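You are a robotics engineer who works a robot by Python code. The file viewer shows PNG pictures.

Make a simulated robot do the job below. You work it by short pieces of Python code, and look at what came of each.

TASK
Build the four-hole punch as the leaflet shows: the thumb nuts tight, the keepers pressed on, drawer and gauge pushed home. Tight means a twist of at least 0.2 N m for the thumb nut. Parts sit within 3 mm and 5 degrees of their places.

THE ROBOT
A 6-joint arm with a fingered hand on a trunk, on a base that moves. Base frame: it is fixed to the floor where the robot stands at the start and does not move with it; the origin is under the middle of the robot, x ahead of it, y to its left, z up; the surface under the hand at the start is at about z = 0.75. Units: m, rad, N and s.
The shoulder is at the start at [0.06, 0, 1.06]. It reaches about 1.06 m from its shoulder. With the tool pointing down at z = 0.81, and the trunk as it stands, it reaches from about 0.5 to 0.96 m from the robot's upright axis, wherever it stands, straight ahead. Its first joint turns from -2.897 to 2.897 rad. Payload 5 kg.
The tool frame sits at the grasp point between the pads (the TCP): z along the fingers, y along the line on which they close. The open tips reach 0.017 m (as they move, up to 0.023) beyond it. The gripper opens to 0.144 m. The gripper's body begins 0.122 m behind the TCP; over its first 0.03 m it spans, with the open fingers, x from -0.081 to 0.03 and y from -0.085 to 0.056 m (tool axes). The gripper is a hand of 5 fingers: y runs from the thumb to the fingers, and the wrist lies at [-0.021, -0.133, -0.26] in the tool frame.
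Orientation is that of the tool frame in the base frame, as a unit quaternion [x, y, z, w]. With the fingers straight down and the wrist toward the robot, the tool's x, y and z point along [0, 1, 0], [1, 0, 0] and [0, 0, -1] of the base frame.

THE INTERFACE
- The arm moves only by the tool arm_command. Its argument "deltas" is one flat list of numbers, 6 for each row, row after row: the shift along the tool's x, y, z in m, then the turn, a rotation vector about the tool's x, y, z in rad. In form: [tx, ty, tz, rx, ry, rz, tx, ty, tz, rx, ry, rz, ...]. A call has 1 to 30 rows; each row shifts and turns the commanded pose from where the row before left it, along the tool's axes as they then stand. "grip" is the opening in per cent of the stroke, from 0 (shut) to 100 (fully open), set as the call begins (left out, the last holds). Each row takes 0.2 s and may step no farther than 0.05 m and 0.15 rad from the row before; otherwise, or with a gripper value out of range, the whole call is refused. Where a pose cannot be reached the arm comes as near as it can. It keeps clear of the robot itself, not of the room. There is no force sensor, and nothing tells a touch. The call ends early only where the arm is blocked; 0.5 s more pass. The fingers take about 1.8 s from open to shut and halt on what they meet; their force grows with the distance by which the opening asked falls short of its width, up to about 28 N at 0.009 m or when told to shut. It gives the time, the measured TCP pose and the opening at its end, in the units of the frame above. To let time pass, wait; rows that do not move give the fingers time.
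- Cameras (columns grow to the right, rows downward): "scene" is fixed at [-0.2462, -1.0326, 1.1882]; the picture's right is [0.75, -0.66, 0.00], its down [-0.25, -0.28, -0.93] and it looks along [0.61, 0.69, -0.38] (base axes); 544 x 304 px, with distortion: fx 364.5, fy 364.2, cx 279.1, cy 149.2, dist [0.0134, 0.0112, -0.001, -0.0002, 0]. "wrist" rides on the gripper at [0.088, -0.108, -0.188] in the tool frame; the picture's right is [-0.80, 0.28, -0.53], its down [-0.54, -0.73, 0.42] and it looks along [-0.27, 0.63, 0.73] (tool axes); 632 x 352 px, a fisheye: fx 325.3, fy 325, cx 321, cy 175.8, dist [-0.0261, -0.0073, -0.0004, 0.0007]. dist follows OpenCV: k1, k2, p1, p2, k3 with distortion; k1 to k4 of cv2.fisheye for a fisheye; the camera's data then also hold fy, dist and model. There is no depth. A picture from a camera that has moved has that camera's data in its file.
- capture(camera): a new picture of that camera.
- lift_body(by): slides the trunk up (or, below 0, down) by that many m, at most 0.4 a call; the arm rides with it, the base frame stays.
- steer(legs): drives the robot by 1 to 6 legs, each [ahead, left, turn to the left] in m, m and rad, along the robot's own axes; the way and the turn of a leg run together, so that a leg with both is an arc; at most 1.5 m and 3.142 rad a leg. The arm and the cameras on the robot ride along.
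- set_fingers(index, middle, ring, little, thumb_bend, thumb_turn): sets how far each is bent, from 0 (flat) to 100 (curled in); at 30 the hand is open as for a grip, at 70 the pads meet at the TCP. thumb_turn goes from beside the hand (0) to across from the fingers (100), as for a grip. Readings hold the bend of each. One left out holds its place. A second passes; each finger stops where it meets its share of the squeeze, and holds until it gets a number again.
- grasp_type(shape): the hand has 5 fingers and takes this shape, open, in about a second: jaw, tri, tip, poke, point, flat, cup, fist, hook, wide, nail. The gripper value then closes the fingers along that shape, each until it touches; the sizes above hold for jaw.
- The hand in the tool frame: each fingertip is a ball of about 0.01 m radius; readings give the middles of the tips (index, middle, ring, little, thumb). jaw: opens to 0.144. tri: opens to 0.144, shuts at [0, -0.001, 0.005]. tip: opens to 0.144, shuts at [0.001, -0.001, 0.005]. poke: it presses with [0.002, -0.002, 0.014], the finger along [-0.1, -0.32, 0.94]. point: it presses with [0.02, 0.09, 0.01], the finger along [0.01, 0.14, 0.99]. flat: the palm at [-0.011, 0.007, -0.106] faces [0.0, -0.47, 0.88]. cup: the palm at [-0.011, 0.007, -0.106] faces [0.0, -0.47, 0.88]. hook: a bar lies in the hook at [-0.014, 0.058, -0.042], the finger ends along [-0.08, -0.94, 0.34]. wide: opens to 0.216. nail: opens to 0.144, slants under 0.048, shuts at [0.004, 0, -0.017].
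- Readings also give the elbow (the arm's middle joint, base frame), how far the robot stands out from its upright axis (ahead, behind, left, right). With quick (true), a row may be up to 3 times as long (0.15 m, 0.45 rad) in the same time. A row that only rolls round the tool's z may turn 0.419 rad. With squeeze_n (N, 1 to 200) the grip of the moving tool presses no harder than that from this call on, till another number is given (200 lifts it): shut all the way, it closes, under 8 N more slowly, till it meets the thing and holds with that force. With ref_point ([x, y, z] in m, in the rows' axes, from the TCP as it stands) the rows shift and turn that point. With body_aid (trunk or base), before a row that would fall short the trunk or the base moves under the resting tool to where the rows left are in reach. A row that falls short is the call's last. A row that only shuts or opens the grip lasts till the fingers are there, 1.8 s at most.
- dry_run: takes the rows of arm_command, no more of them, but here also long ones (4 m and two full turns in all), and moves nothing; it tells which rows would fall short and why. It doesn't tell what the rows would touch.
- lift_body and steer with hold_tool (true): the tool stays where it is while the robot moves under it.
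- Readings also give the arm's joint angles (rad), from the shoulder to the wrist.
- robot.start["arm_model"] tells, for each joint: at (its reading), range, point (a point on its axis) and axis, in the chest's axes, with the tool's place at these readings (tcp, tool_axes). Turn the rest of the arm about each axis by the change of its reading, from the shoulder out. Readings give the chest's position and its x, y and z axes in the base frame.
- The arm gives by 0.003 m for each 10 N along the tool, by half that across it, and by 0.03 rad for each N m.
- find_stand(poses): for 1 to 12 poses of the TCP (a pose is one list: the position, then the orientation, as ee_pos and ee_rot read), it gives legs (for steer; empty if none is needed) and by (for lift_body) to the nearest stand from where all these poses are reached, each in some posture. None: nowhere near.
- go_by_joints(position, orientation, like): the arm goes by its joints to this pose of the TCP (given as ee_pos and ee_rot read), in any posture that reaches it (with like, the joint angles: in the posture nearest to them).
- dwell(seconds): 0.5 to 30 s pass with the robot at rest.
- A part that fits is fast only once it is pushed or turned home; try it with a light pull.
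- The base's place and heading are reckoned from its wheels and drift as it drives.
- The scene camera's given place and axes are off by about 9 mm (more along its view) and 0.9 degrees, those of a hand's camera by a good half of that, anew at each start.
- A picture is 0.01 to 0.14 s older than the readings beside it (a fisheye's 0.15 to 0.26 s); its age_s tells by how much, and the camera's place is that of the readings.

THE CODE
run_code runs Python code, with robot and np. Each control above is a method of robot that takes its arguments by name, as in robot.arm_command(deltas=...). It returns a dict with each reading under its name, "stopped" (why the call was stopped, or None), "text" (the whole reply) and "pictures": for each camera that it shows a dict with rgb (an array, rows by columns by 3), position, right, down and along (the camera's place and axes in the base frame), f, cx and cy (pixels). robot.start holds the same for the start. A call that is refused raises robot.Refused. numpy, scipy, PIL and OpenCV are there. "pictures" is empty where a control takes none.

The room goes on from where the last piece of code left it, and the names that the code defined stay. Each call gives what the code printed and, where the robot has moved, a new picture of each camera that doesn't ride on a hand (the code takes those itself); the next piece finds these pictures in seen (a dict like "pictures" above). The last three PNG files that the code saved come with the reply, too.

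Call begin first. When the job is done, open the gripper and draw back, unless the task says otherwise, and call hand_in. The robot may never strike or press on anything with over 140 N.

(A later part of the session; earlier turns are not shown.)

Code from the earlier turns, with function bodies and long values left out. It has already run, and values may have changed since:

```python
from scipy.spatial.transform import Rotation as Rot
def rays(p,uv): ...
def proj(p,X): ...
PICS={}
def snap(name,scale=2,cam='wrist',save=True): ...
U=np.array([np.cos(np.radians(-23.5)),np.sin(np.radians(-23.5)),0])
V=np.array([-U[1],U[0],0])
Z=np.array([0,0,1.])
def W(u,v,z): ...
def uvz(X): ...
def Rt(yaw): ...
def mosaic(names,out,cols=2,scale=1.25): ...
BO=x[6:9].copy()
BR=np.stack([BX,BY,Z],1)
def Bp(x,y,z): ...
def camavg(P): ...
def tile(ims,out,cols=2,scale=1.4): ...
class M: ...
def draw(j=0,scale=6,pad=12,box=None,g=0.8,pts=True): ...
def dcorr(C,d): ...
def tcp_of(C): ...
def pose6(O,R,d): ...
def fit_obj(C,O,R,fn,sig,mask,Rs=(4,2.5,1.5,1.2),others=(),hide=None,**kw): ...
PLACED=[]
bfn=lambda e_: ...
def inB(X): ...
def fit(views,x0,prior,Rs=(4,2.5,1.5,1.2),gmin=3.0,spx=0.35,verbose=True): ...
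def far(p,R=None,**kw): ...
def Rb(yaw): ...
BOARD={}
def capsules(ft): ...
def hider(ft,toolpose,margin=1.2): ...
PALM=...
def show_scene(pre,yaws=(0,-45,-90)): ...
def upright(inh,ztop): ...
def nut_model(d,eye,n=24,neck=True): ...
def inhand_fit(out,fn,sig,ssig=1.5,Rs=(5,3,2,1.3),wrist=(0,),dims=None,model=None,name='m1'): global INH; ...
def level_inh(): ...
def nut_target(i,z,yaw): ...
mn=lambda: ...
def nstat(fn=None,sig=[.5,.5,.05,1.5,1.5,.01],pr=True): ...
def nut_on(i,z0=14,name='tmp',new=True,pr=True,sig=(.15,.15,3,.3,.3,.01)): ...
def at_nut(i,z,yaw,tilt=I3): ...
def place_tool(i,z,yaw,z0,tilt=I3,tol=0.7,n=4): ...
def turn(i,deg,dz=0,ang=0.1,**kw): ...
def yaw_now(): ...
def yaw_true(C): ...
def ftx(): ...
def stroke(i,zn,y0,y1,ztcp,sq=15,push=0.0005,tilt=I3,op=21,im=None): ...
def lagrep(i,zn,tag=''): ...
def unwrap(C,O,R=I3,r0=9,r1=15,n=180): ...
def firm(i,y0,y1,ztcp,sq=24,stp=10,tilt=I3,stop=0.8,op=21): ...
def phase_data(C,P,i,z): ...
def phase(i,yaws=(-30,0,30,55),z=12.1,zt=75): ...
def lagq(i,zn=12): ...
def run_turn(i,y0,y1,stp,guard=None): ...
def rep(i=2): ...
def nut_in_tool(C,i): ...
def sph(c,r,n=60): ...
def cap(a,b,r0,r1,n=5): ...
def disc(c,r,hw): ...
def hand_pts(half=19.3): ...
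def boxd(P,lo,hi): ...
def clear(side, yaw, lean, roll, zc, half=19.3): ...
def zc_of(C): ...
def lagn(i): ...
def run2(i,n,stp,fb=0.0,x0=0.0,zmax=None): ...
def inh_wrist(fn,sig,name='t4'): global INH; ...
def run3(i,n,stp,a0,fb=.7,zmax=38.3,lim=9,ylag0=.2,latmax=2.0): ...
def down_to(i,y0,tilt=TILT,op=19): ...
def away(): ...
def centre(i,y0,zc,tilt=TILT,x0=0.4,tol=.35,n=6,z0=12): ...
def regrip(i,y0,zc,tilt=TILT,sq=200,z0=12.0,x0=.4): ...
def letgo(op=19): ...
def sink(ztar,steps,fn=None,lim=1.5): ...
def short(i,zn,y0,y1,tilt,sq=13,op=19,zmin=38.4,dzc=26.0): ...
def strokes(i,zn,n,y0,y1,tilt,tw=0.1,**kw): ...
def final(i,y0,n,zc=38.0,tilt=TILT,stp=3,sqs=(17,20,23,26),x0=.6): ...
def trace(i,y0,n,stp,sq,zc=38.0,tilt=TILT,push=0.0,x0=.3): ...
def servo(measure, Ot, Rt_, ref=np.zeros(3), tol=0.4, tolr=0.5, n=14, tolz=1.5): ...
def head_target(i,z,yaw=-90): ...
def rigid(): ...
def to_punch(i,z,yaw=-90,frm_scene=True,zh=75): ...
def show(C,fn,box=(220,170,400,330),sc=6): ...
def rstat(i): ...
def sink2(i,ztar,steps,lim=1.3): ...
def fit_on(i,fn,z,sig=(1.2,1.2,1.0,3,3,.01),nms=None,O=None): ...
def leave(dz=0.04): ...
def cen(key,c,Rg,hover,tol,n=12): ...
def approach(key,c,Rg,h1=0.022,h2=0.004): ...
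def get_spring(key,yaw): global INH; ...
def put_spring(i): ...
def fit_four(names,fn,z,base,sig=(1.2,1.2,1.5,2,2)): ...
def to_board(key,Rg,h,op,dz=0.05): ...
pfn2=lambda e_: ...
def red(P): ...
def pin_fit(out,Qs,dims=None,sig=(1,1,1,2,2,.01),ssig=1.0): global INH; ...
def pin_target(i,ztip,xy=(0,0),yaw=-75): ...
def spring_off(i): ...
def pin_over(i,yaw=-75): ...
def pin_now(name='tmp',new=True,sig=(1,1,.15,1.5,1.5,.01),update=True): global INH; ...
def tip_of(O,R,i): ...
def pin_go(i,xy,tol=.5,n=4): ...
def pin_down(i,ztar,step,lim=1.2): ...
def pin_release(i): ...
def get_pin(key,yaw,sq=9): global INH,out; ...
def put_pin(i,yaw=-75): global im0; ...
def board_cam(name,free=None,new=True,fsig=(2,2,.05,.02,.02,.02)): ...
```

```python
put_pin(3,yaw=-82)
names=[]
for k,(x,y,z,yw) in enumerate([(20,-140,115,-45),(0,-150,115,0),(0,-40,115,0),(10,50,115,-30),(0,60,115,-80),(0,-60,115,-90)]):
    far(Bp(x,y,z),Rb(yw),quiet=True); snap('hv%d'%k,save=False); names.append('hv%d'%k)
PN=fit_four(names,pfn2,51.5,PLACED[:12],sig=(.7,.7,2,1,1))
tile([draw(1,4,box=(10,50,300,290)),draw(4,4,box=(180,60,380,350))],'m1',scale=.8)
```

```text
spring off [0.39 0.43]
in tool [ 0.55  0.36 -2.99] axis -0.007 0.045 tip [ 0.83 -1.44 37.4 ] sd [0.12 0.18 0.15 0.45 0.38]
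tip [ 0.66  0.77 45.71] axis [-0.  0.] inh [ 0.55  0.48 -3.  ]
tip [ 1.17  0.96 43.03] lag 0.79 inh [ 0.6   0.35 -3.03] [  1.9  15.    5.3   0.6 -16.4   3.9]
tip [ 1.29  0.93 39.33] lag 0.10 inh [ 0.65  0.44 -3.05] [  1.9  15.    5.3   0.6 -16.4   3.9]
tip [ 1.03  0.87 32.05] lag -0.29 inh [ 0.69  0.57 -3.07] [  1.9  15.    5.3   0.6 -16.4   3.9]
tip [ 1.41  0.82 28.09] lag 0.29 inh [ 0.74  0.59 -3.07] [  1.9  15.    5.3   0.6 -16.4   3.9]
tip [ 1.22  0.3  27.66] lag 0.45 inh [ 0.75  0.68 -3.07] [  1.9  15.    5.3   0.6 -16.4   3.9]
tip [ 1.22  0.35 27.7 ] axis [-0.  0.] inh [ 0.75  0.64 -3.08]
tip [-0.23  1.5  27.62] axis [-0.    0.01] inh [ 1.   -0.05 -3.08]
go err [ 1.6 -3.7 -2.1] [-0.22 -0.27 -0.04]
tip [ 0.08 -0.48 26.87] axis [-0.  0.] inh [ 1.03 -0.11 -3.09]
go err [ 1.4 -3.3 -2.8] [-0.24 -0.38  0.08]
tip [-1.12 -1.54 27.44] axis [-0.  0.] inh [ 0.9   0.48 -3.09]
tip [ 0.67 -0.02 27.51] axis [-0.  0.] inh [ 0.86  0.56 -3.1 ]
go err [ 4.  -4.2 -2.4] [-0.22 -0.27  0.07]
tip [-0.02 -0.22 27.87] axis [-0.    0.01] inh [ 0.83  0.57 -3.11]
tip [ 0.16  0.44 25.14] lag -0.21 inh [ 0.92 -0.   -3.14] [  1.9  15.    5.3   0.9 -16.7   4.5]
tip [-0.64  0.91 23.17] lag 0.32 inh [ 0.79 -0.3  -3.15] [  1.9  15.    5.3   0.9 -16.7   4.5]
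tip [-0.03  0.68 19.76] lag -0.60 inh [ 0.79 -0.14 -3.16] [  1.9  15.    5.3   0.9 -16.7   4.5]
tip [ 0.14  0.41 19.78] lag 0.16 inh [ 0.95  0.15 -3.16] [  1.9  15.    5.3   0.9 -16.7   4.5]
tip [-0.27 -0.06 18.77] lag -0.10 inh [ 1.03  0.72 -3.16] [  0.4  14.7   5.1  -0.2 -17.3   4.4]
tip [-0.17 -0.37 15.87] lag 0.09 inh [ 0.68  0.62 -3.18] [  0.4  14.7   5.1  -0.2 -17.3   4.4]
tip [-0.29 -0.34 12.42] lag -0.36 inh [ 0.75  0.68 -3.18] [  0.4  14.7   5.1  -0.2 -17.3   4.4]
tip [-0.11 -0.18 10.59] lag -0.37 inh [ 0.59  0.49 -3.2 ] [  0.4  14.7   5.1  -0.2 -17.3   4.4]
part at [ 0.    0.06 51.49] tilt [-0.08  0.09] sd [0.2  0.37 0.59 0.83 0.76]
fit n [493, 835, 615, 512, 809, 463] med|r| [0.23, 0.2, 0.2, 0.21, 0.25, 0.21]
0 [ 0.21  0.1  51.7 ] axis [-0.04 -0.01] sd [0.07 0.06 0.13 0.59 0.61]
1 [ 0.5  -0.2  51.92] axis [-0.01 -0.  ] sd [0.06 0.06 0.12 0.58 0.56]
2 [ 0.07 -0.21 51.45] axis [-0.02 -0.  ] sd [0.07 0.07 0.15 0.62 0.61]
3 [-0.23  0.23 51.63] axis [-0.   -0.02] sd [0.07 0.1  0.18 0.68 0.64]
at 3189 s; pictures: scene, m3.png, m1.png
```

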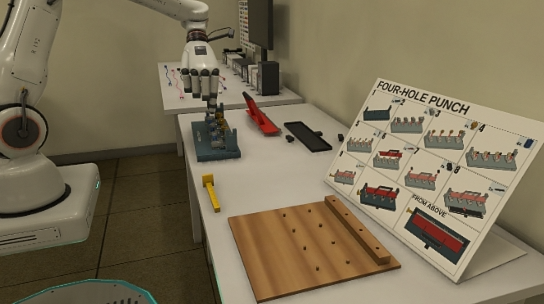

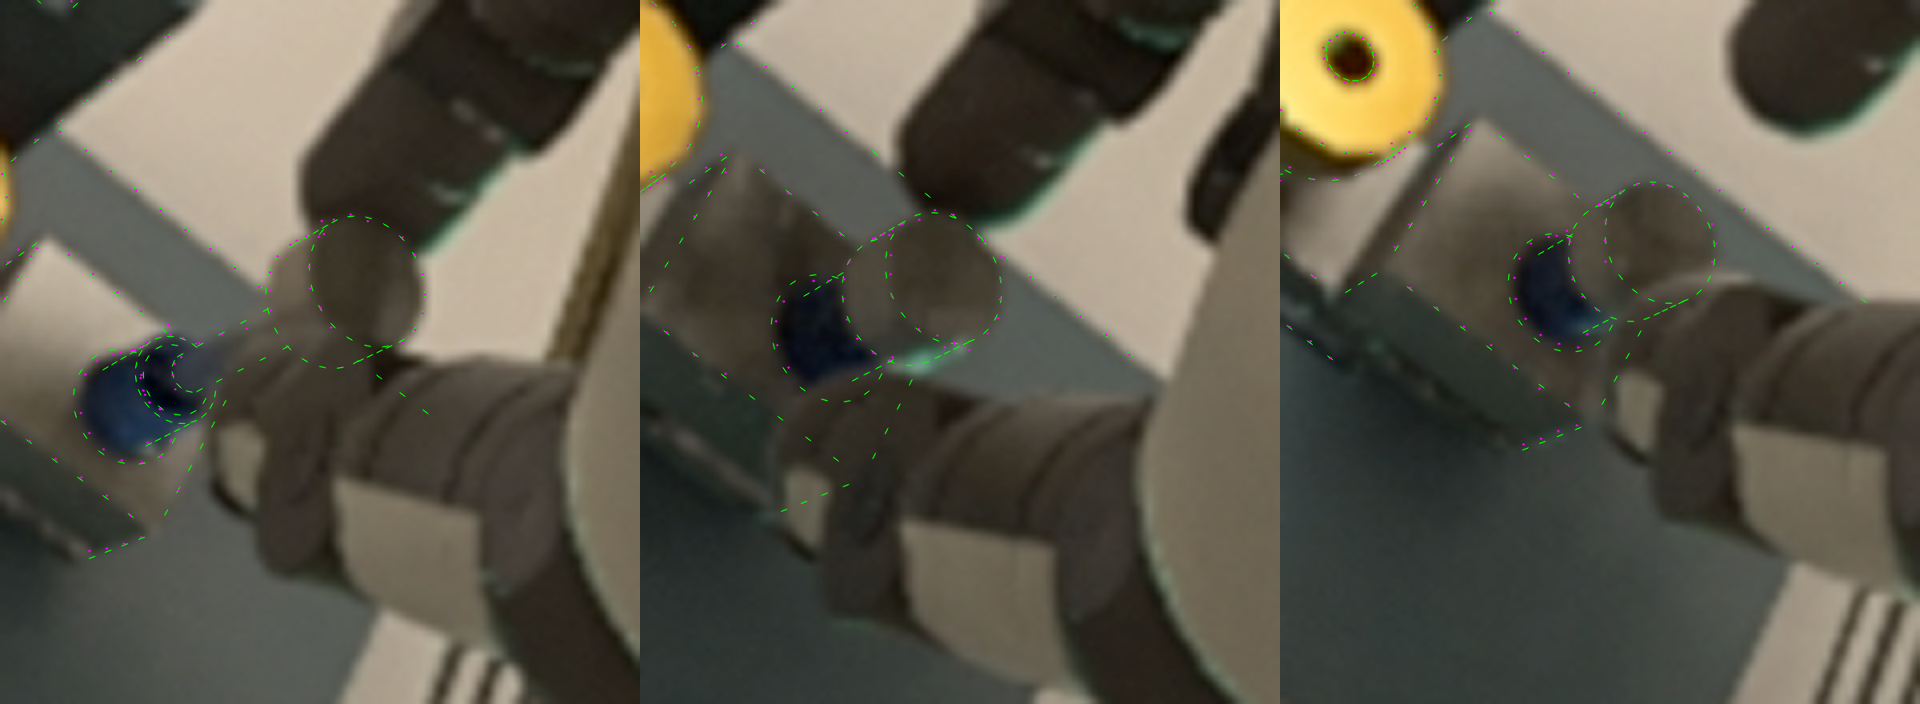

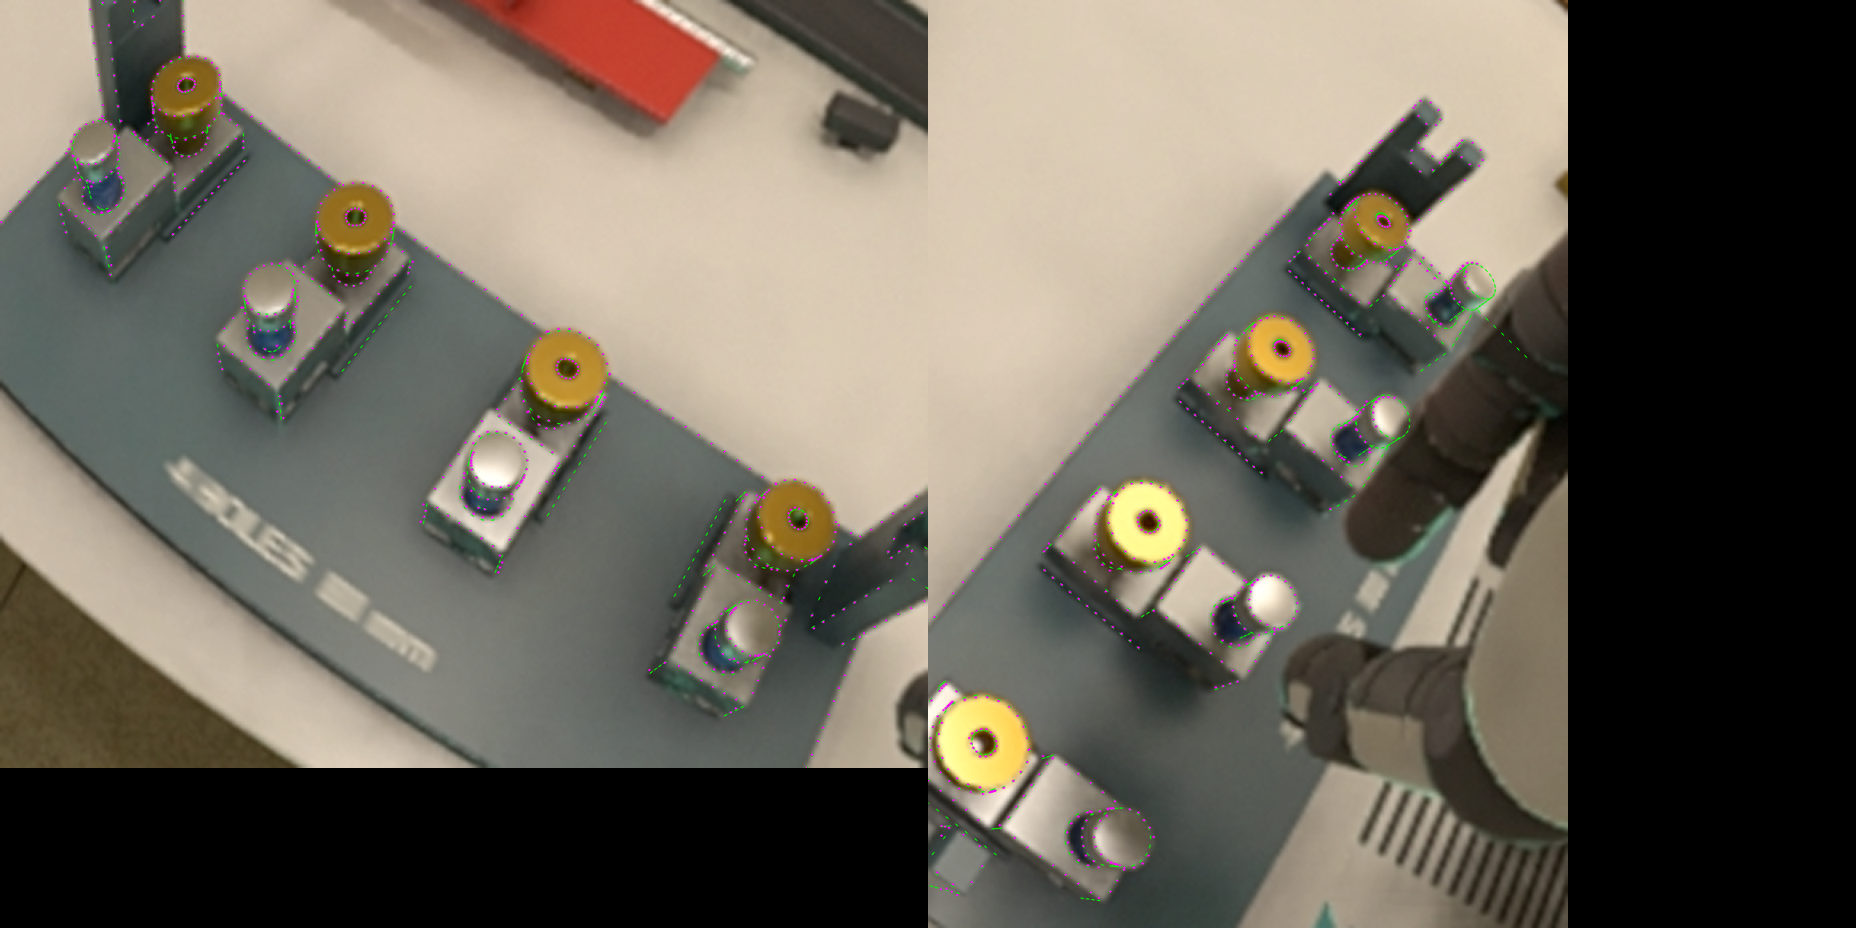

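```python
PLACED[12:16]=[(O,BR,f) for O,R,f in PN]
far(Bp(0,-60,180),Rb(-45),quiet=True)
names=[]
for k,(u,v,z,yw) in enumerate([(0.53,-0.02,0.93,0),(0.56,0.10,0.95,-30),(0.52,0.05,0.93,25),(0.46,0.10,0.93,-70),(0.50,0.22,0.95,-45),(0.64,-0.08,0.90,-20)]):
    try:
        far(W(u,v,z),Rt(yw),quiet=True); snap('lv%d'%k,save=False); names.append('lv%d'%k)
    except RuntimeError as e: print(k,e)
mosaic(names,'m1',cols=2,scale=1.5)
```

```text
go err [ 1.6 -0.8 -4. ] [-0.22  0.13  0.24]
at 3209 s; pictures: scene, m1.png
```

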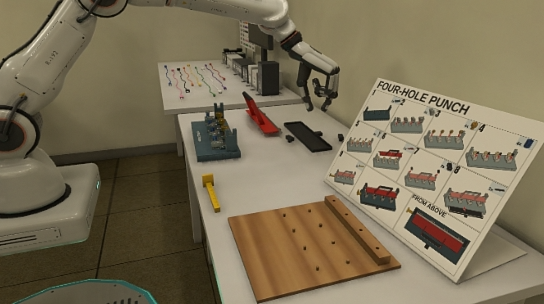

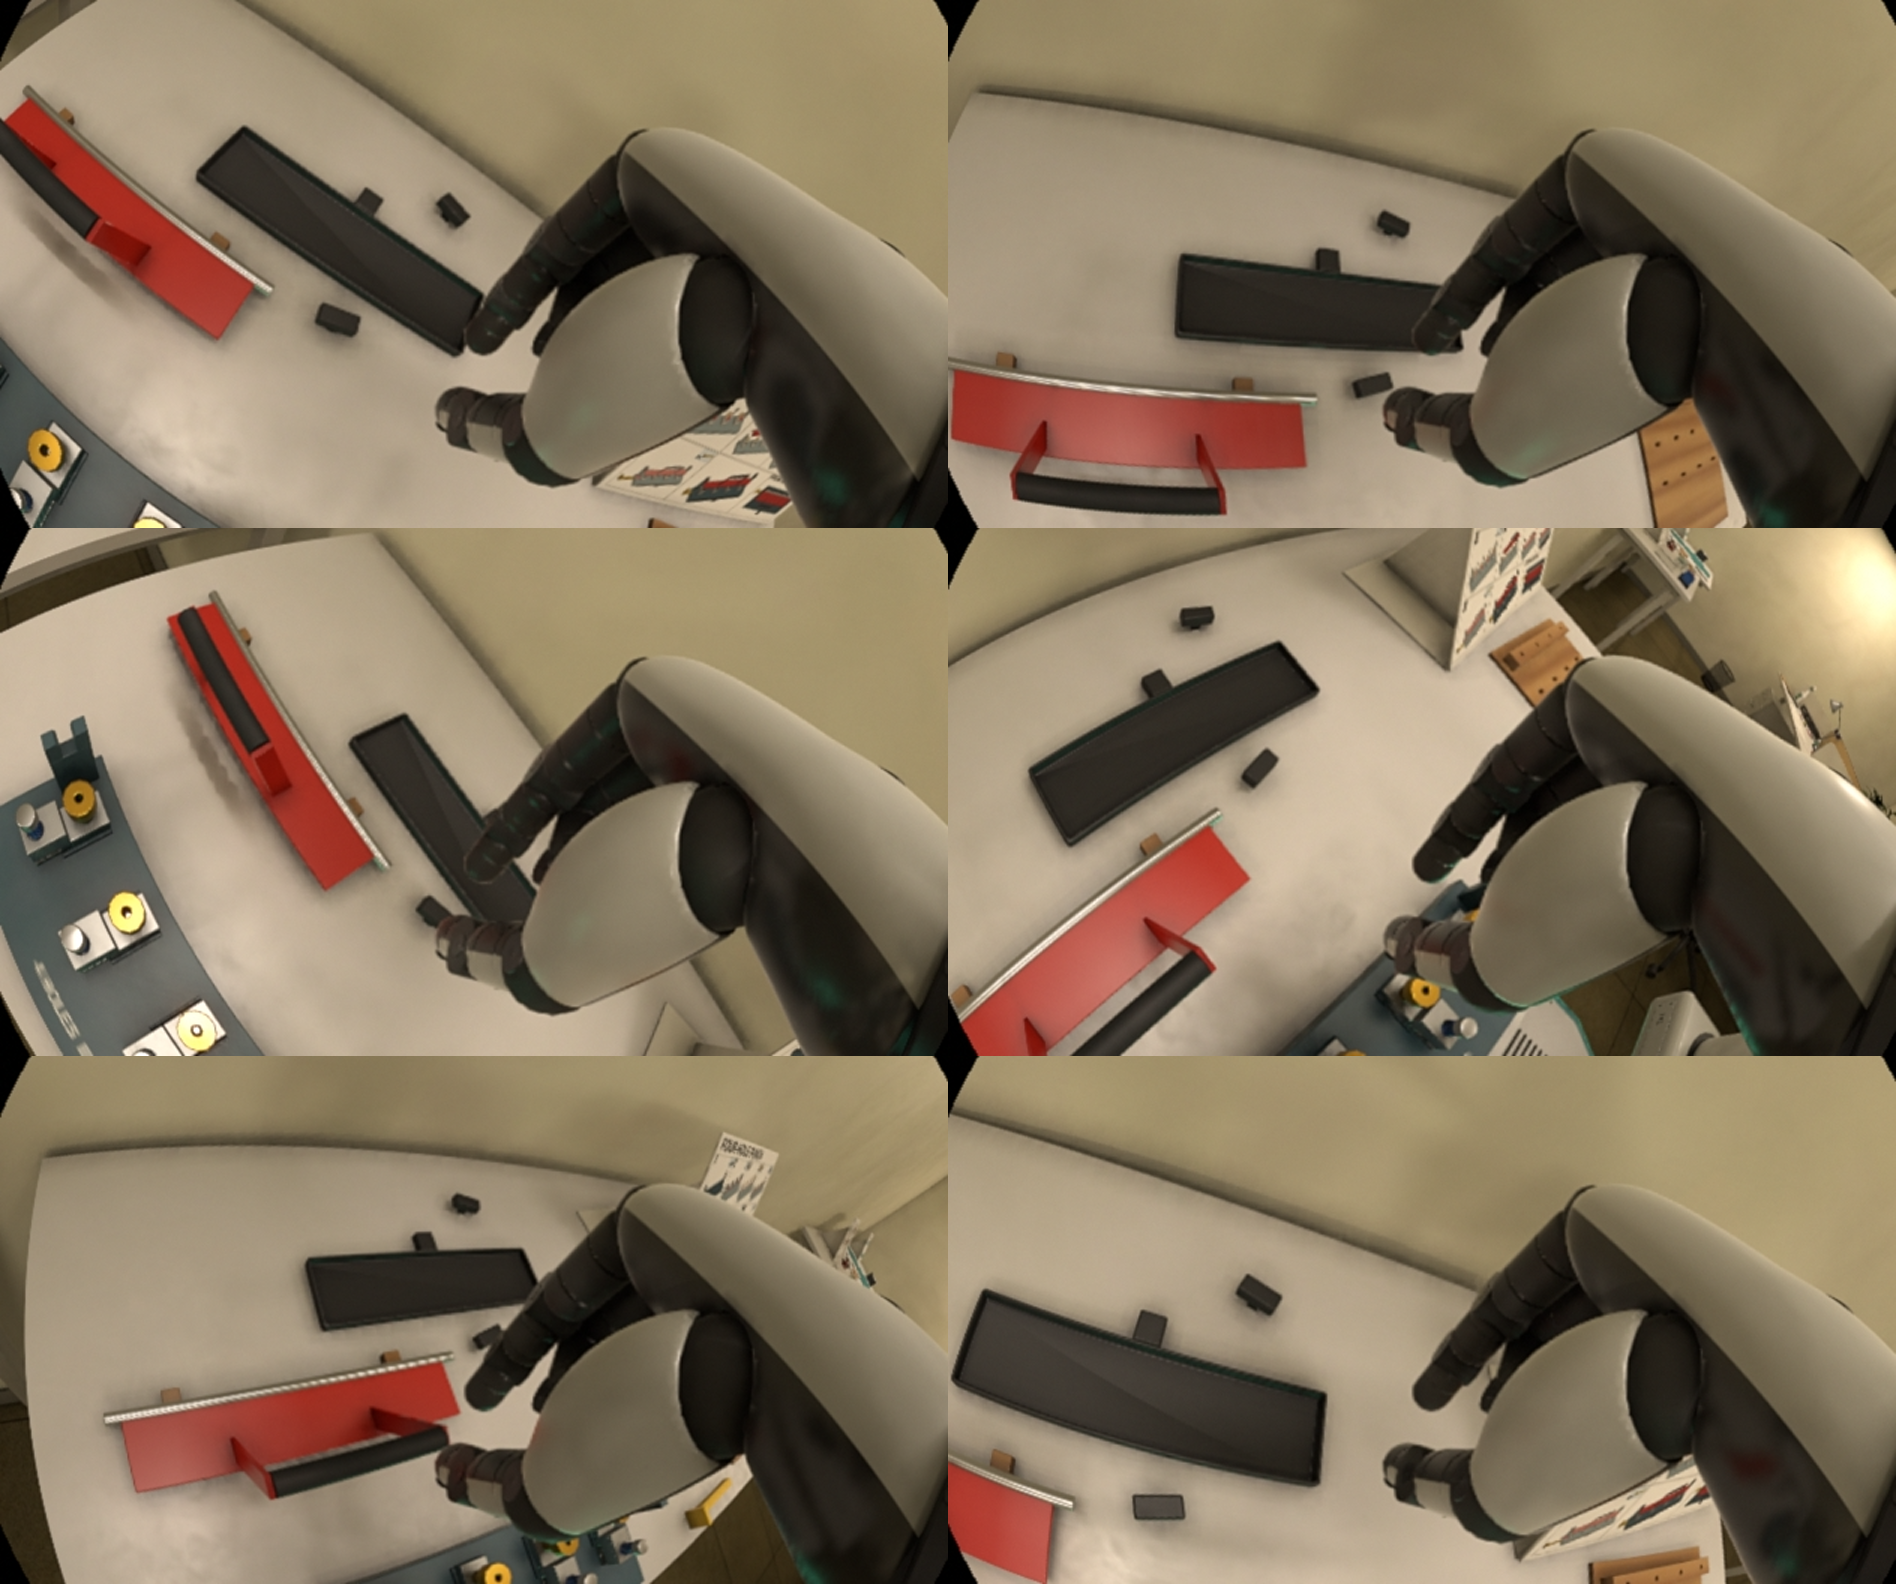

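```python
def tri2(obs):
    A=np.zeros((3,3)); b=np.zeros(3); L=[]
    for nm,uv in obs:
        C=camavg(PICS[nm]); d=rays(C,np.array([uv],float))[0]; d/=np.linalg.norm(d); Pm=np.eye(3)-np.outer(d,d); A+=Pm; b+=Pm@C['position']; L.append((C,uv))
    X=np.linalg.solve(A,b); return X,[round(float(np.linalg.norm(proj(C,X)[0]-uv)),1) for C,uv in L]
K={'rodL':[('lv0',(18,60)),('lv2',(142,44.7)),('lv4',(70,241))],'rodR':[('lv0',(180,194)),('lv1',(245,266)),('lv2',(257,225)),('lv3',(180.7,190)),('lv4',(301,200))],
'plR':[('lv0',(146,226)),('lv1',(238,310.7)),('lv2',(217,240.7)),('lv3',(201,233)),('lv4',(306,238))],'plL':[('lv1',(2.7,291)),('lv2',(111,61)),('lv4',(91,290))],
'hL':[('lv1',(45,323)),('lv2',(124.7,56)),('lv4',(180,285))],'hR':[('lv0',(63,153)),('lv1',(182.7,333)),('lv2',(174.7,151)),('lv3',(171,286.7)),('lv4',(298,254))]}
KP={}
for k,o in K.items(): X,e=tri2(o); KP[k]=X; print(k,uvz(X)*1000,inB(X),e)
```

```text
rodL [585.48 399.75 768.56] [223.73 296.82  -8.08] [0.5, 0.5, 0.3]
rodR [579.23  85.86 772.87] [236.35 -16.89  -3.77] [0.3, 0.1, 0.5, 0.4, 0.2]
plR [525.74  98.83 769.7 ] [182.19  -7.15  -6.94] [0.1, 0.9, 0.9, 0.1, 0.1]
plL [529.15 387.78 767.76] [168.22 281.48  -8.88] [0.9, 0.5, 0.4]
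hL [505.48 302.39 867.22] [149.73 194.82  90.59] [1.4, 1.0, 0.4]
hR [503.16 182.74 866.46] [154.6   75.25  89.83] [2.0, 0.9, 3.0, 1.2, 1.0]
at 3209 s; pictures: none, as the robot has not moved
```

```python
LD=dict(rr=5.0,rl=157.,pl=144.5,px=-55.,pz=2.5,pb=-2.5,hx=-77.,hz=96.,hr=10.,hl=58.)
def lever_model(d,eye,handle=True):
    m=M(); m.cyl((0,0,0),d['rr'],-d['rl'],d['rl'],eye,12,40,'rod',ax=1)
    m.box((d['px'],-d['pl'],d['pb']),(0,d['pl'],d['pz']),n=(8,40,0),tag='pl',skip=((1,1,0),(1,1,1)))
    m.cyl((d['hx'],0,d['hz']),d['hr'],-d['hl'],d['hl'],eye,12,16,'h',top=False,bot=False,ax=1)
    for s in (1,-1):
        for t in np.linspace(0,1,8):
            c=np.array([-42+t*(d['hx']+42),s*60,8+t*(d['hz']-8)]); m.occ.append(('b',c-[14,4,9],c+[14,4,12]))
    m.done()
    if not handle: m.tag[np.char.startswith(m.tag,'h')]='off'
    return m
ey=KP['rodL']-KP['rodR']; ey[2]=0; ey/=np.linalg.norm(ey); LR0=np.c_[np.cross(ey,Z),ey,Z]; LO0=(KP['rodL']+KP['rodR'])/2
def multi(names,O0,R0,model,D,keys,sig=(3,3,3,1,1,1),dsig=2.0,with_punch=True,Rs=(5,3,2,1.3),others=(),csig=(1.0,.08)):
    nk=len(keys); views=[]
    for j,nm in enumerate(names):
        P=PICS[nm]; C0=camavg(P)
        def v(x,j=j,C0=C0):
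            d={**D,**dict(zip(keys,x[6:6+nk]))}
            return dcorr(C0,x[6+nk+6*j:12+nk+6*j]),([(BO,BR,bfn)]+PLACED if with_punch else [])+list(others)+[(*pose6(O0,R0,x[:6]),lambda e_:model(d,e_))],PALM
        v.hide=hider(P['rd']['fingertips'],tcp_of); v.dep=set(range(6+nk))|set(range(6+nk+6*j,12+nk+6*j)); views.append(v)
    x0=np.r_[np.zeros(6),[D[k] for k in keys],np.zeros(6*len(names))]; sg=np.r_[sig,np.full(nk,dsig),np.tile([csig[0]]*3+[csig[1]]*3,len(names))]
    x,sd=fit(views,x0,lambda x:(x-x0)/sg,Rs=Rs); D2={**D,**dict(zip(keys,map(float,x[6:6+nk])))}; O,R=pose6(O0,R0,x[:6])
    print({k:(round(D2[k],2),round(float(s),2)) for k,s in zip(keys,sd[6:])}); print('at',uvz(O)*1000,'rot',np.degrees(Rot.from_matrix(np.c_[U,V,Z].T@R).as_rotvec()),'sd',sd[:6]); return O,R,D2
LO,LR,LD=multi(names[:5],LO0,LR0,lever_model,LD,['rr','rl','pl','px','pz','pb','hx','hz','hr'],sig=(3,3,3,.5,1.5,1))
tile([draw(0,3,box=(0,40,210,240)),draw(2,3,box=(90,30,290,250)),draw(4,3,box=(60,170,320,310)),draw(3,3,box=(0,170,220,352))],'m1',cols=2,scale=1.2)
```

```text
fit n [212, 144, 652, 311, 323] med|r| [0.12, 0.1, 0.19, 0.14, 0.16]
{'rr': (4.69, 0.23), 'rl': (156.85, 0.23), 'pl': (144.29, 0.17), 'px': (-56.32, 0.22), 'pz': (1.15, 0.49), 'pb': (1.1, 0.49), 'hx': (-76.49, 0.74), 'hz': (94.97, 0.73), 'hr': (9.65, 0.05)}
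at [583.61 242.02 771.18] rot [ 0.27  0.2  -0.51] sd [0.26 0.17 0.47 0.1  0.42 0.04]
at 3209 s; pictures: m1.png
```

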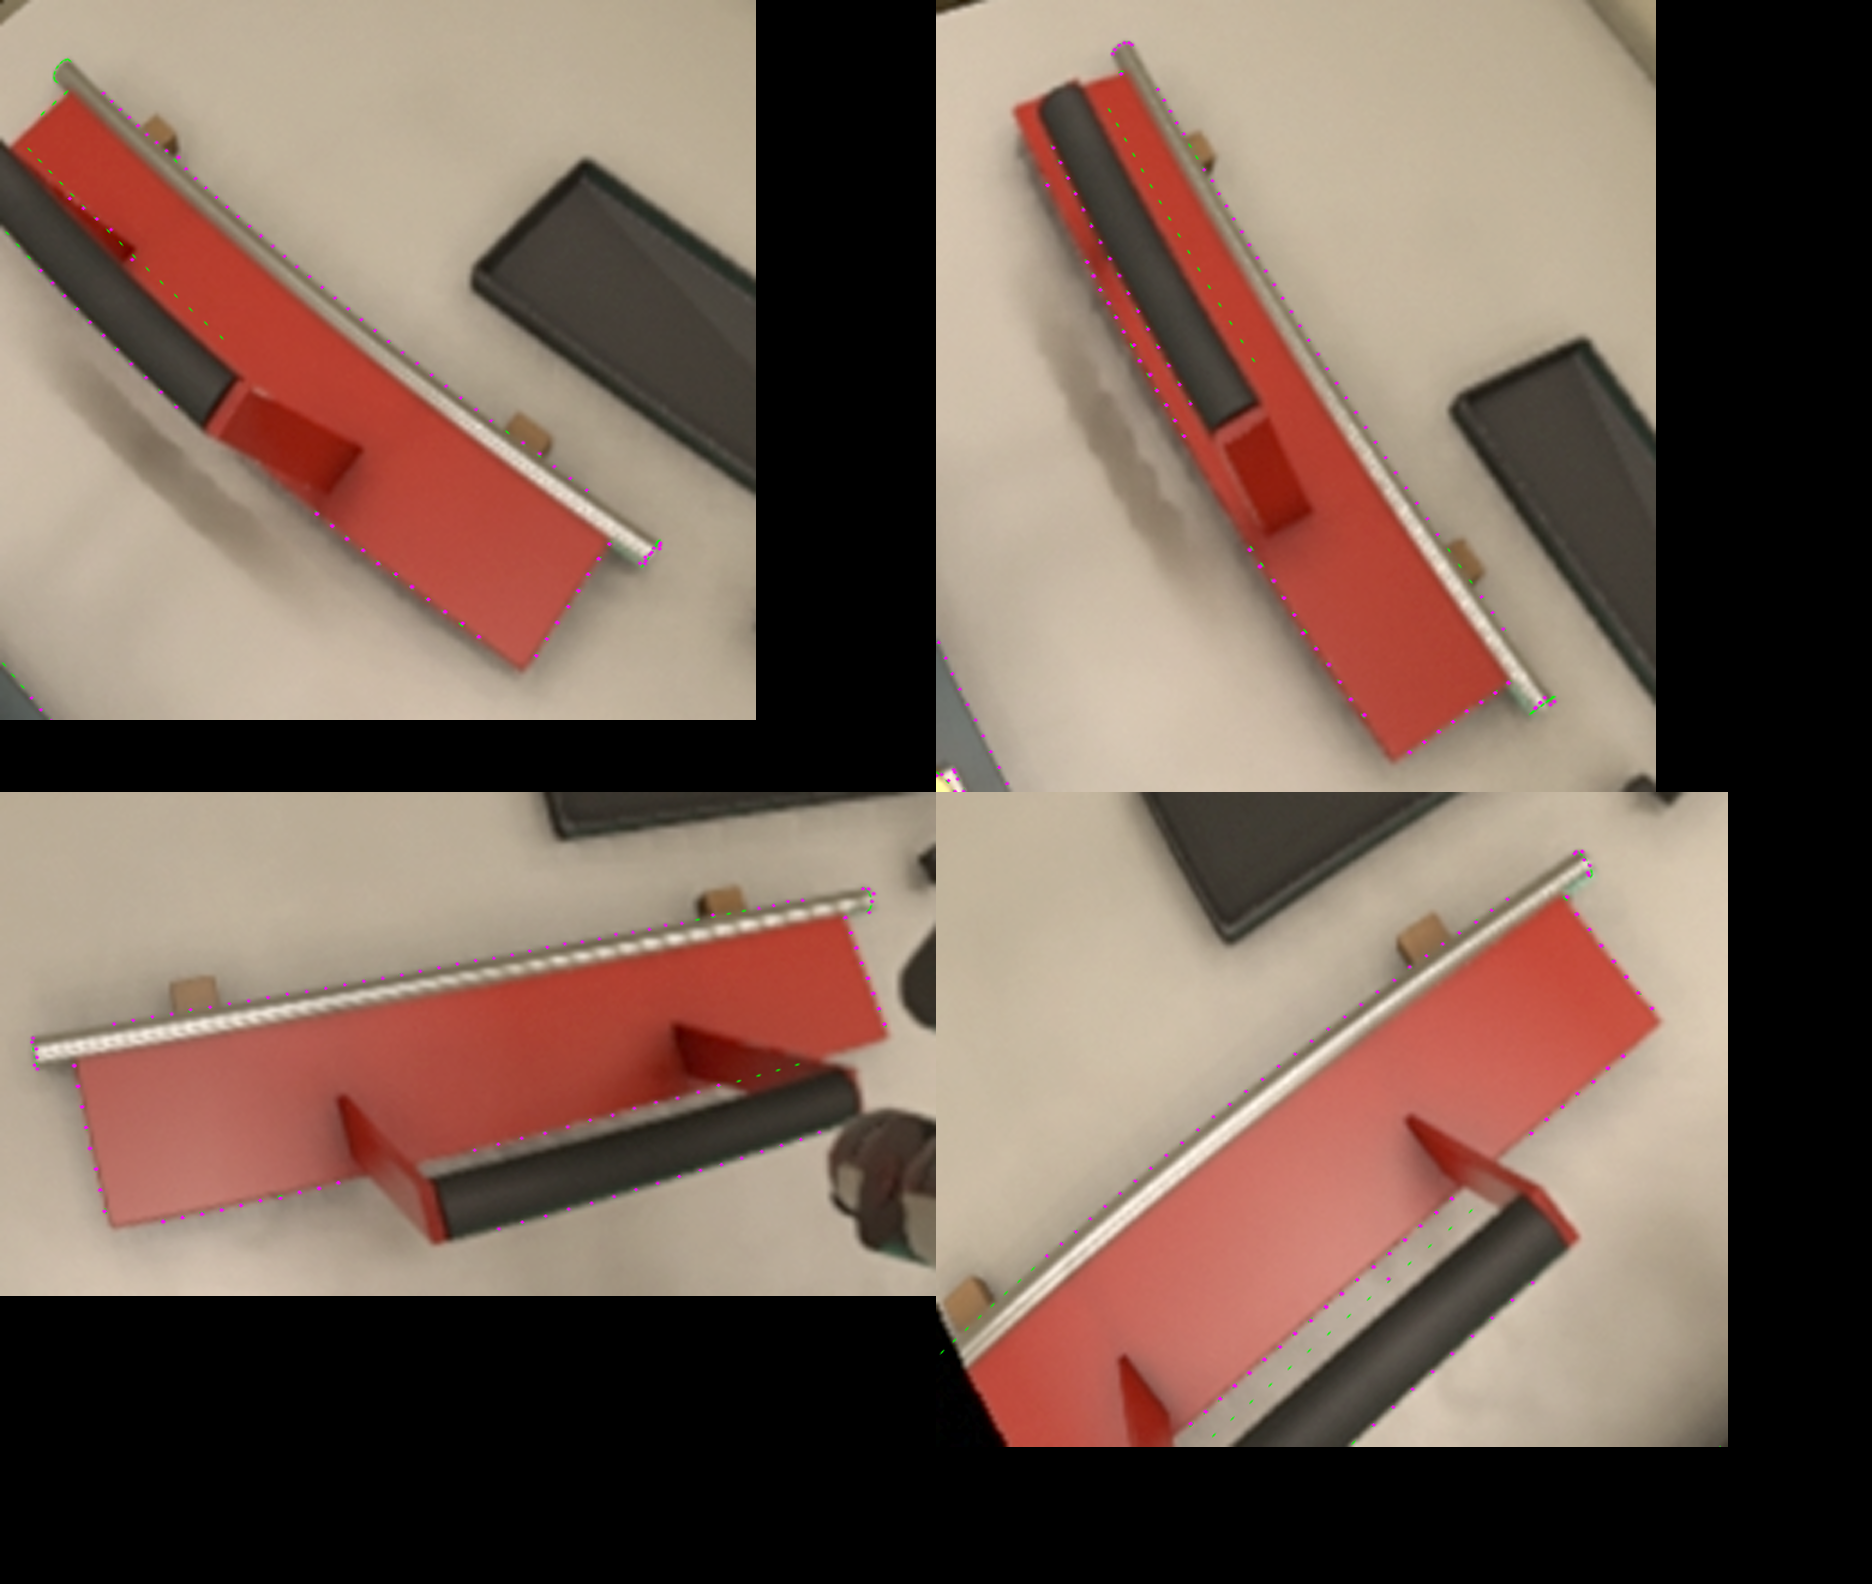

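```python
def lever_model(d,eye,handle=True):
    m=M(); m.cyl((0,0,0),d['rr'],-d['rl'],d['rl'],eye,12,40,'rod',ax=1)
    m.box((d['px'],-d['pl'],d['pb']),(0,d['pl'],d['pz']),edges=False)
    x0,y0=d['px'],d['pl']
    m.seg((x0,-y0,d['pz'] if eye[0]>x0 else d['pb']),(x0,y0,d['pz'] if eye[0]>x0 else d['pb']),40,'plf',.02)
    for s in (1,-1): z=d['pb'] if s*eye[1]>y0 else d['pz']; m.seg((x0,s*y0,z),(-6,s*y0,z),10,'pls',.05)
    m.cyl((d['hx'],0,d['hz']),d['hr'],-d['hl'],d['hl'],eye,12,16,'h',top=False,bot=False,ax=1)
    for s in (1,-1):
        for t in np.linspace(0,1,10):
            c=np.array([-42+t*(d['hx']+42),s*60,8+t*(d['hz']-8)]); m.occ.append(('b',c-[13,3,7],c+[13,3,9]))
    m.done()
    if not handle: m.tag[np.char.startswith(m.tag,'h')]='off'
    return m
LD.update(hr=7.,hx=-79.,hz=95.,pz=1.5,pb=-2.)
LO,LR,LD=multi(names[:5],LO,LR,lever_model,LD,['rr','rl','pl','px','pz','pb','hx','hz','hr'],sig=(3,3,3,.3,1.0,1),Rs=(6,4,2.5,1.5,1.2))
tile([draw(0,3,box=(0,40,210,240)),draw(2,3,box=(90,30,290,250)),draw(4,3,box=(60,170,320,310)),draw(3,3,box=(0,170,220,352))],'m1',cols=2,scale=1.1)
```

```text
fit n [202, 108, 639, 270, 309] med|r| [0.1, 0.1, 0.19, 0.14, 0.17]
{'rr': (3.37, 0.14), 'rl': (156.74, 0.23), 'pl': (144.34, 0.2), 'px': (-57.24, 0.17), 'pz': (1.41, 1.77), 'pb': (0.29, 0.74), 'hx': (-79.06, 1.07), 'hz': (93.51, 0.95), 'hr': (7.73, 0.03)}
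at [584.37 241.9  772.9 ] rot [ 0.34  0.07 -0.49] sd [0.24 0.18 0.47 0.1  0.65 0.04]
at 3209 s; pictures: m1.png
```

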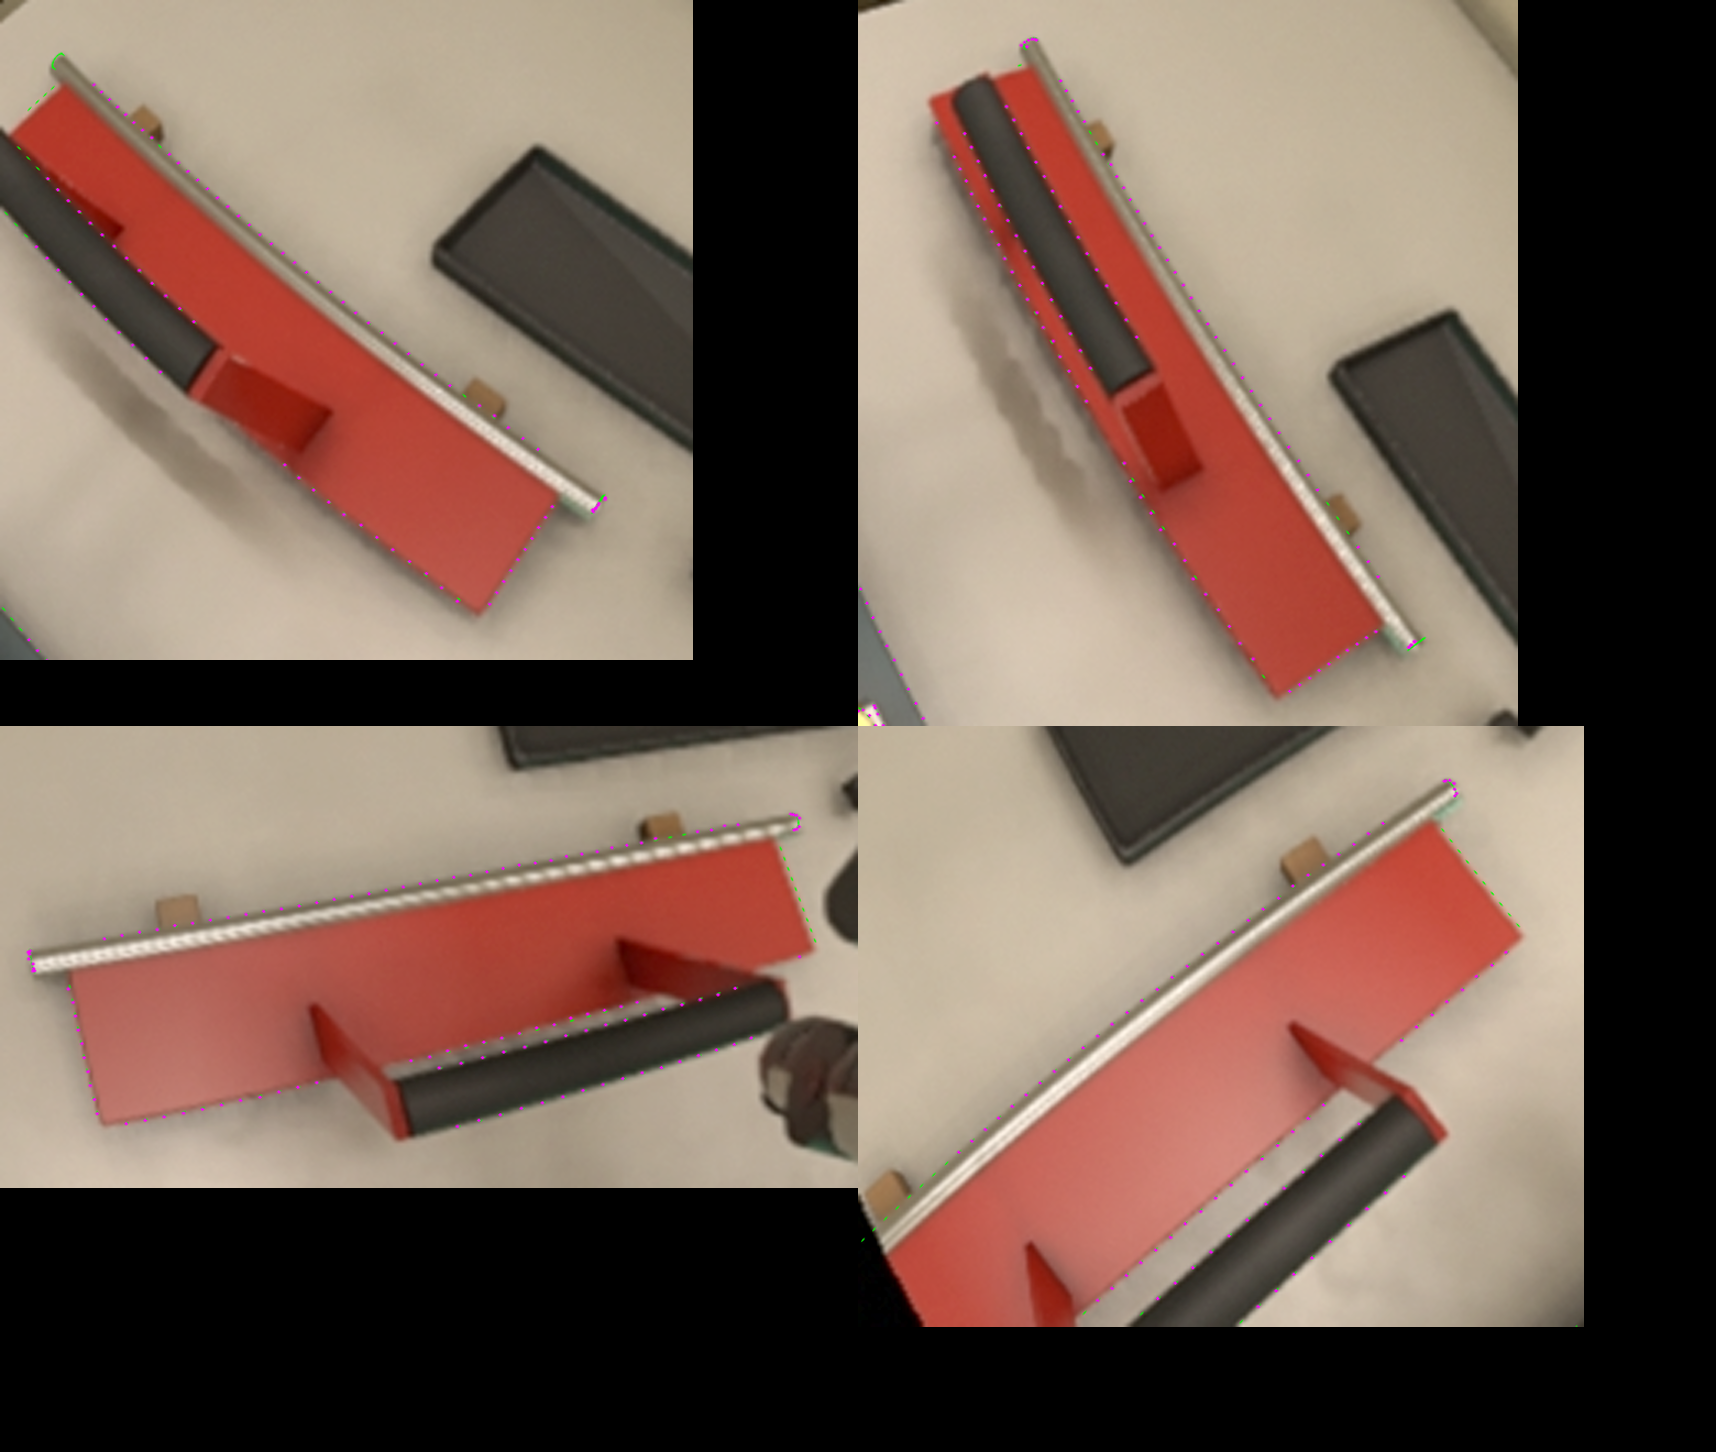

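```python
def lever_model(d,eye,handle=True):
    m=M(); r=d['rr']; m.occ.append(('c',np.zeros(3),r,-d['rl'],d['rl'],1))
    e2=np.array([eye[0],eye[2]]); L=np.linalg.norm(e2); a0=np.arctan2(e2[1],e2[0]); da=np.arccos(r/L); am=np.pi-np.arcsin(np.clip(d['pz']/r,-.9,.9))
    for a,tg in ((a0-da,'rodr'),(min(a0+da,am),'rodf')):
        yl=d['rl'] if tg=='rodr' else d['pl']; m.seg((r*np.cos(a),-yl,r*np.sin(a)),(r*np.cos(a),yl,r*np.sin(a)),44,tg,.01)
    for s in (1,-1):
        aa=a0+np.array([-.5,-.25,0,.25,.5])*da
        if s*eye[1]<d['rl']: m.P.append(np.c_[r*np.cos(aa),np.full(5,s*d['rl']),r*np.sin(aa)]); m.T.append(np.c_[-np.sin(aa),np.zeros(5),np.cos(aa)]); m.tag+=['rode']*5
    m.box((d['px'],-d['pl'],d['pb']),(0,d['pl'],d['pz']),edges=False)
    x0,y0=d['px'],d['pl']
    m.seg((x0,-y0,d['pz'] if eye[0]>x0 else d['pb']),(x0,y0,d['pz'] if eye[0]>x0 else d['pb']),40,'plf',.02)
    for s in (1,-1): z=d['pb'] if s*eye[1]>y0 else d['pz']; m.seg((x0,s*y0,z),(-6,s*y0,z),12,'pls',.05)
    m.cyl((d['hx'],0,d['hz']),d['hr'],-d['hl'],d['hl'],eye,12,16,'h',top=False,bot=False,ax=1)
    for s in (1,-1):
        for t in np.linspace(0,1,10):
            c=np.array([-42+t*(d['hx']+42),s*60,8+t*(d['hz']-8)]); m.occ.append(('b',c-[13,3,7],c+[13,3,9]))
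    m.done()
    if not handle: m.tag[np.char.startswith(m.tag,'h')]='off'
    return m
LO=LO-LR@np.array([0.8,0,1.7])/1000; LD.update(rr=5.,hx=LD['hx']+.8,hz=LD['hz']+1.7,px=-56.4,pz=1.5,pb=-1.5)
LO,LR,LD=multi(names[:5],LO,LR,lever_model,LD,['rr','rl','pl','px','pz','pb','hx','hz','hr'],sig=(3,3,3,.3,1.0,1),Rs=(2,1.5,1.2),dsig=1.0)
lfn=lambda e_:lever_model(LD,e_)
tile([draw(0,6,box=(110,140,210,240)),draw(2,6,box=(95,30,195,130)),draw(4,6,box=(60,210,160,310)),draw(3,6,box=(130,170,230,270))],'m1',cols=2,scale=1.3)
```

```text
fit n [201, 96, 634, 270, 309] med|r| [0.09, 0.07, 0.18, 0.14, 0.17]
{'rr': (3.91, 0.33), 'rl': (156.81, 0.31), 'pl': (144.32, 0.18), 'px': (-56.76, 0.29), 'pz': (1.65, 0.99), 'pb': (0.45, 0.51), 'hx': (-78.46, 0.71), 'hz': (94.02, 0.63), 'hr': (7.71, 0.03)}
at [583.98 241.86 772.47] rot [ 0.33 -0.03 -0.51] sd [0.32 0.18 0.59 0.1  0.43 0.04]
at 3209 s; pictures: m1.png
```

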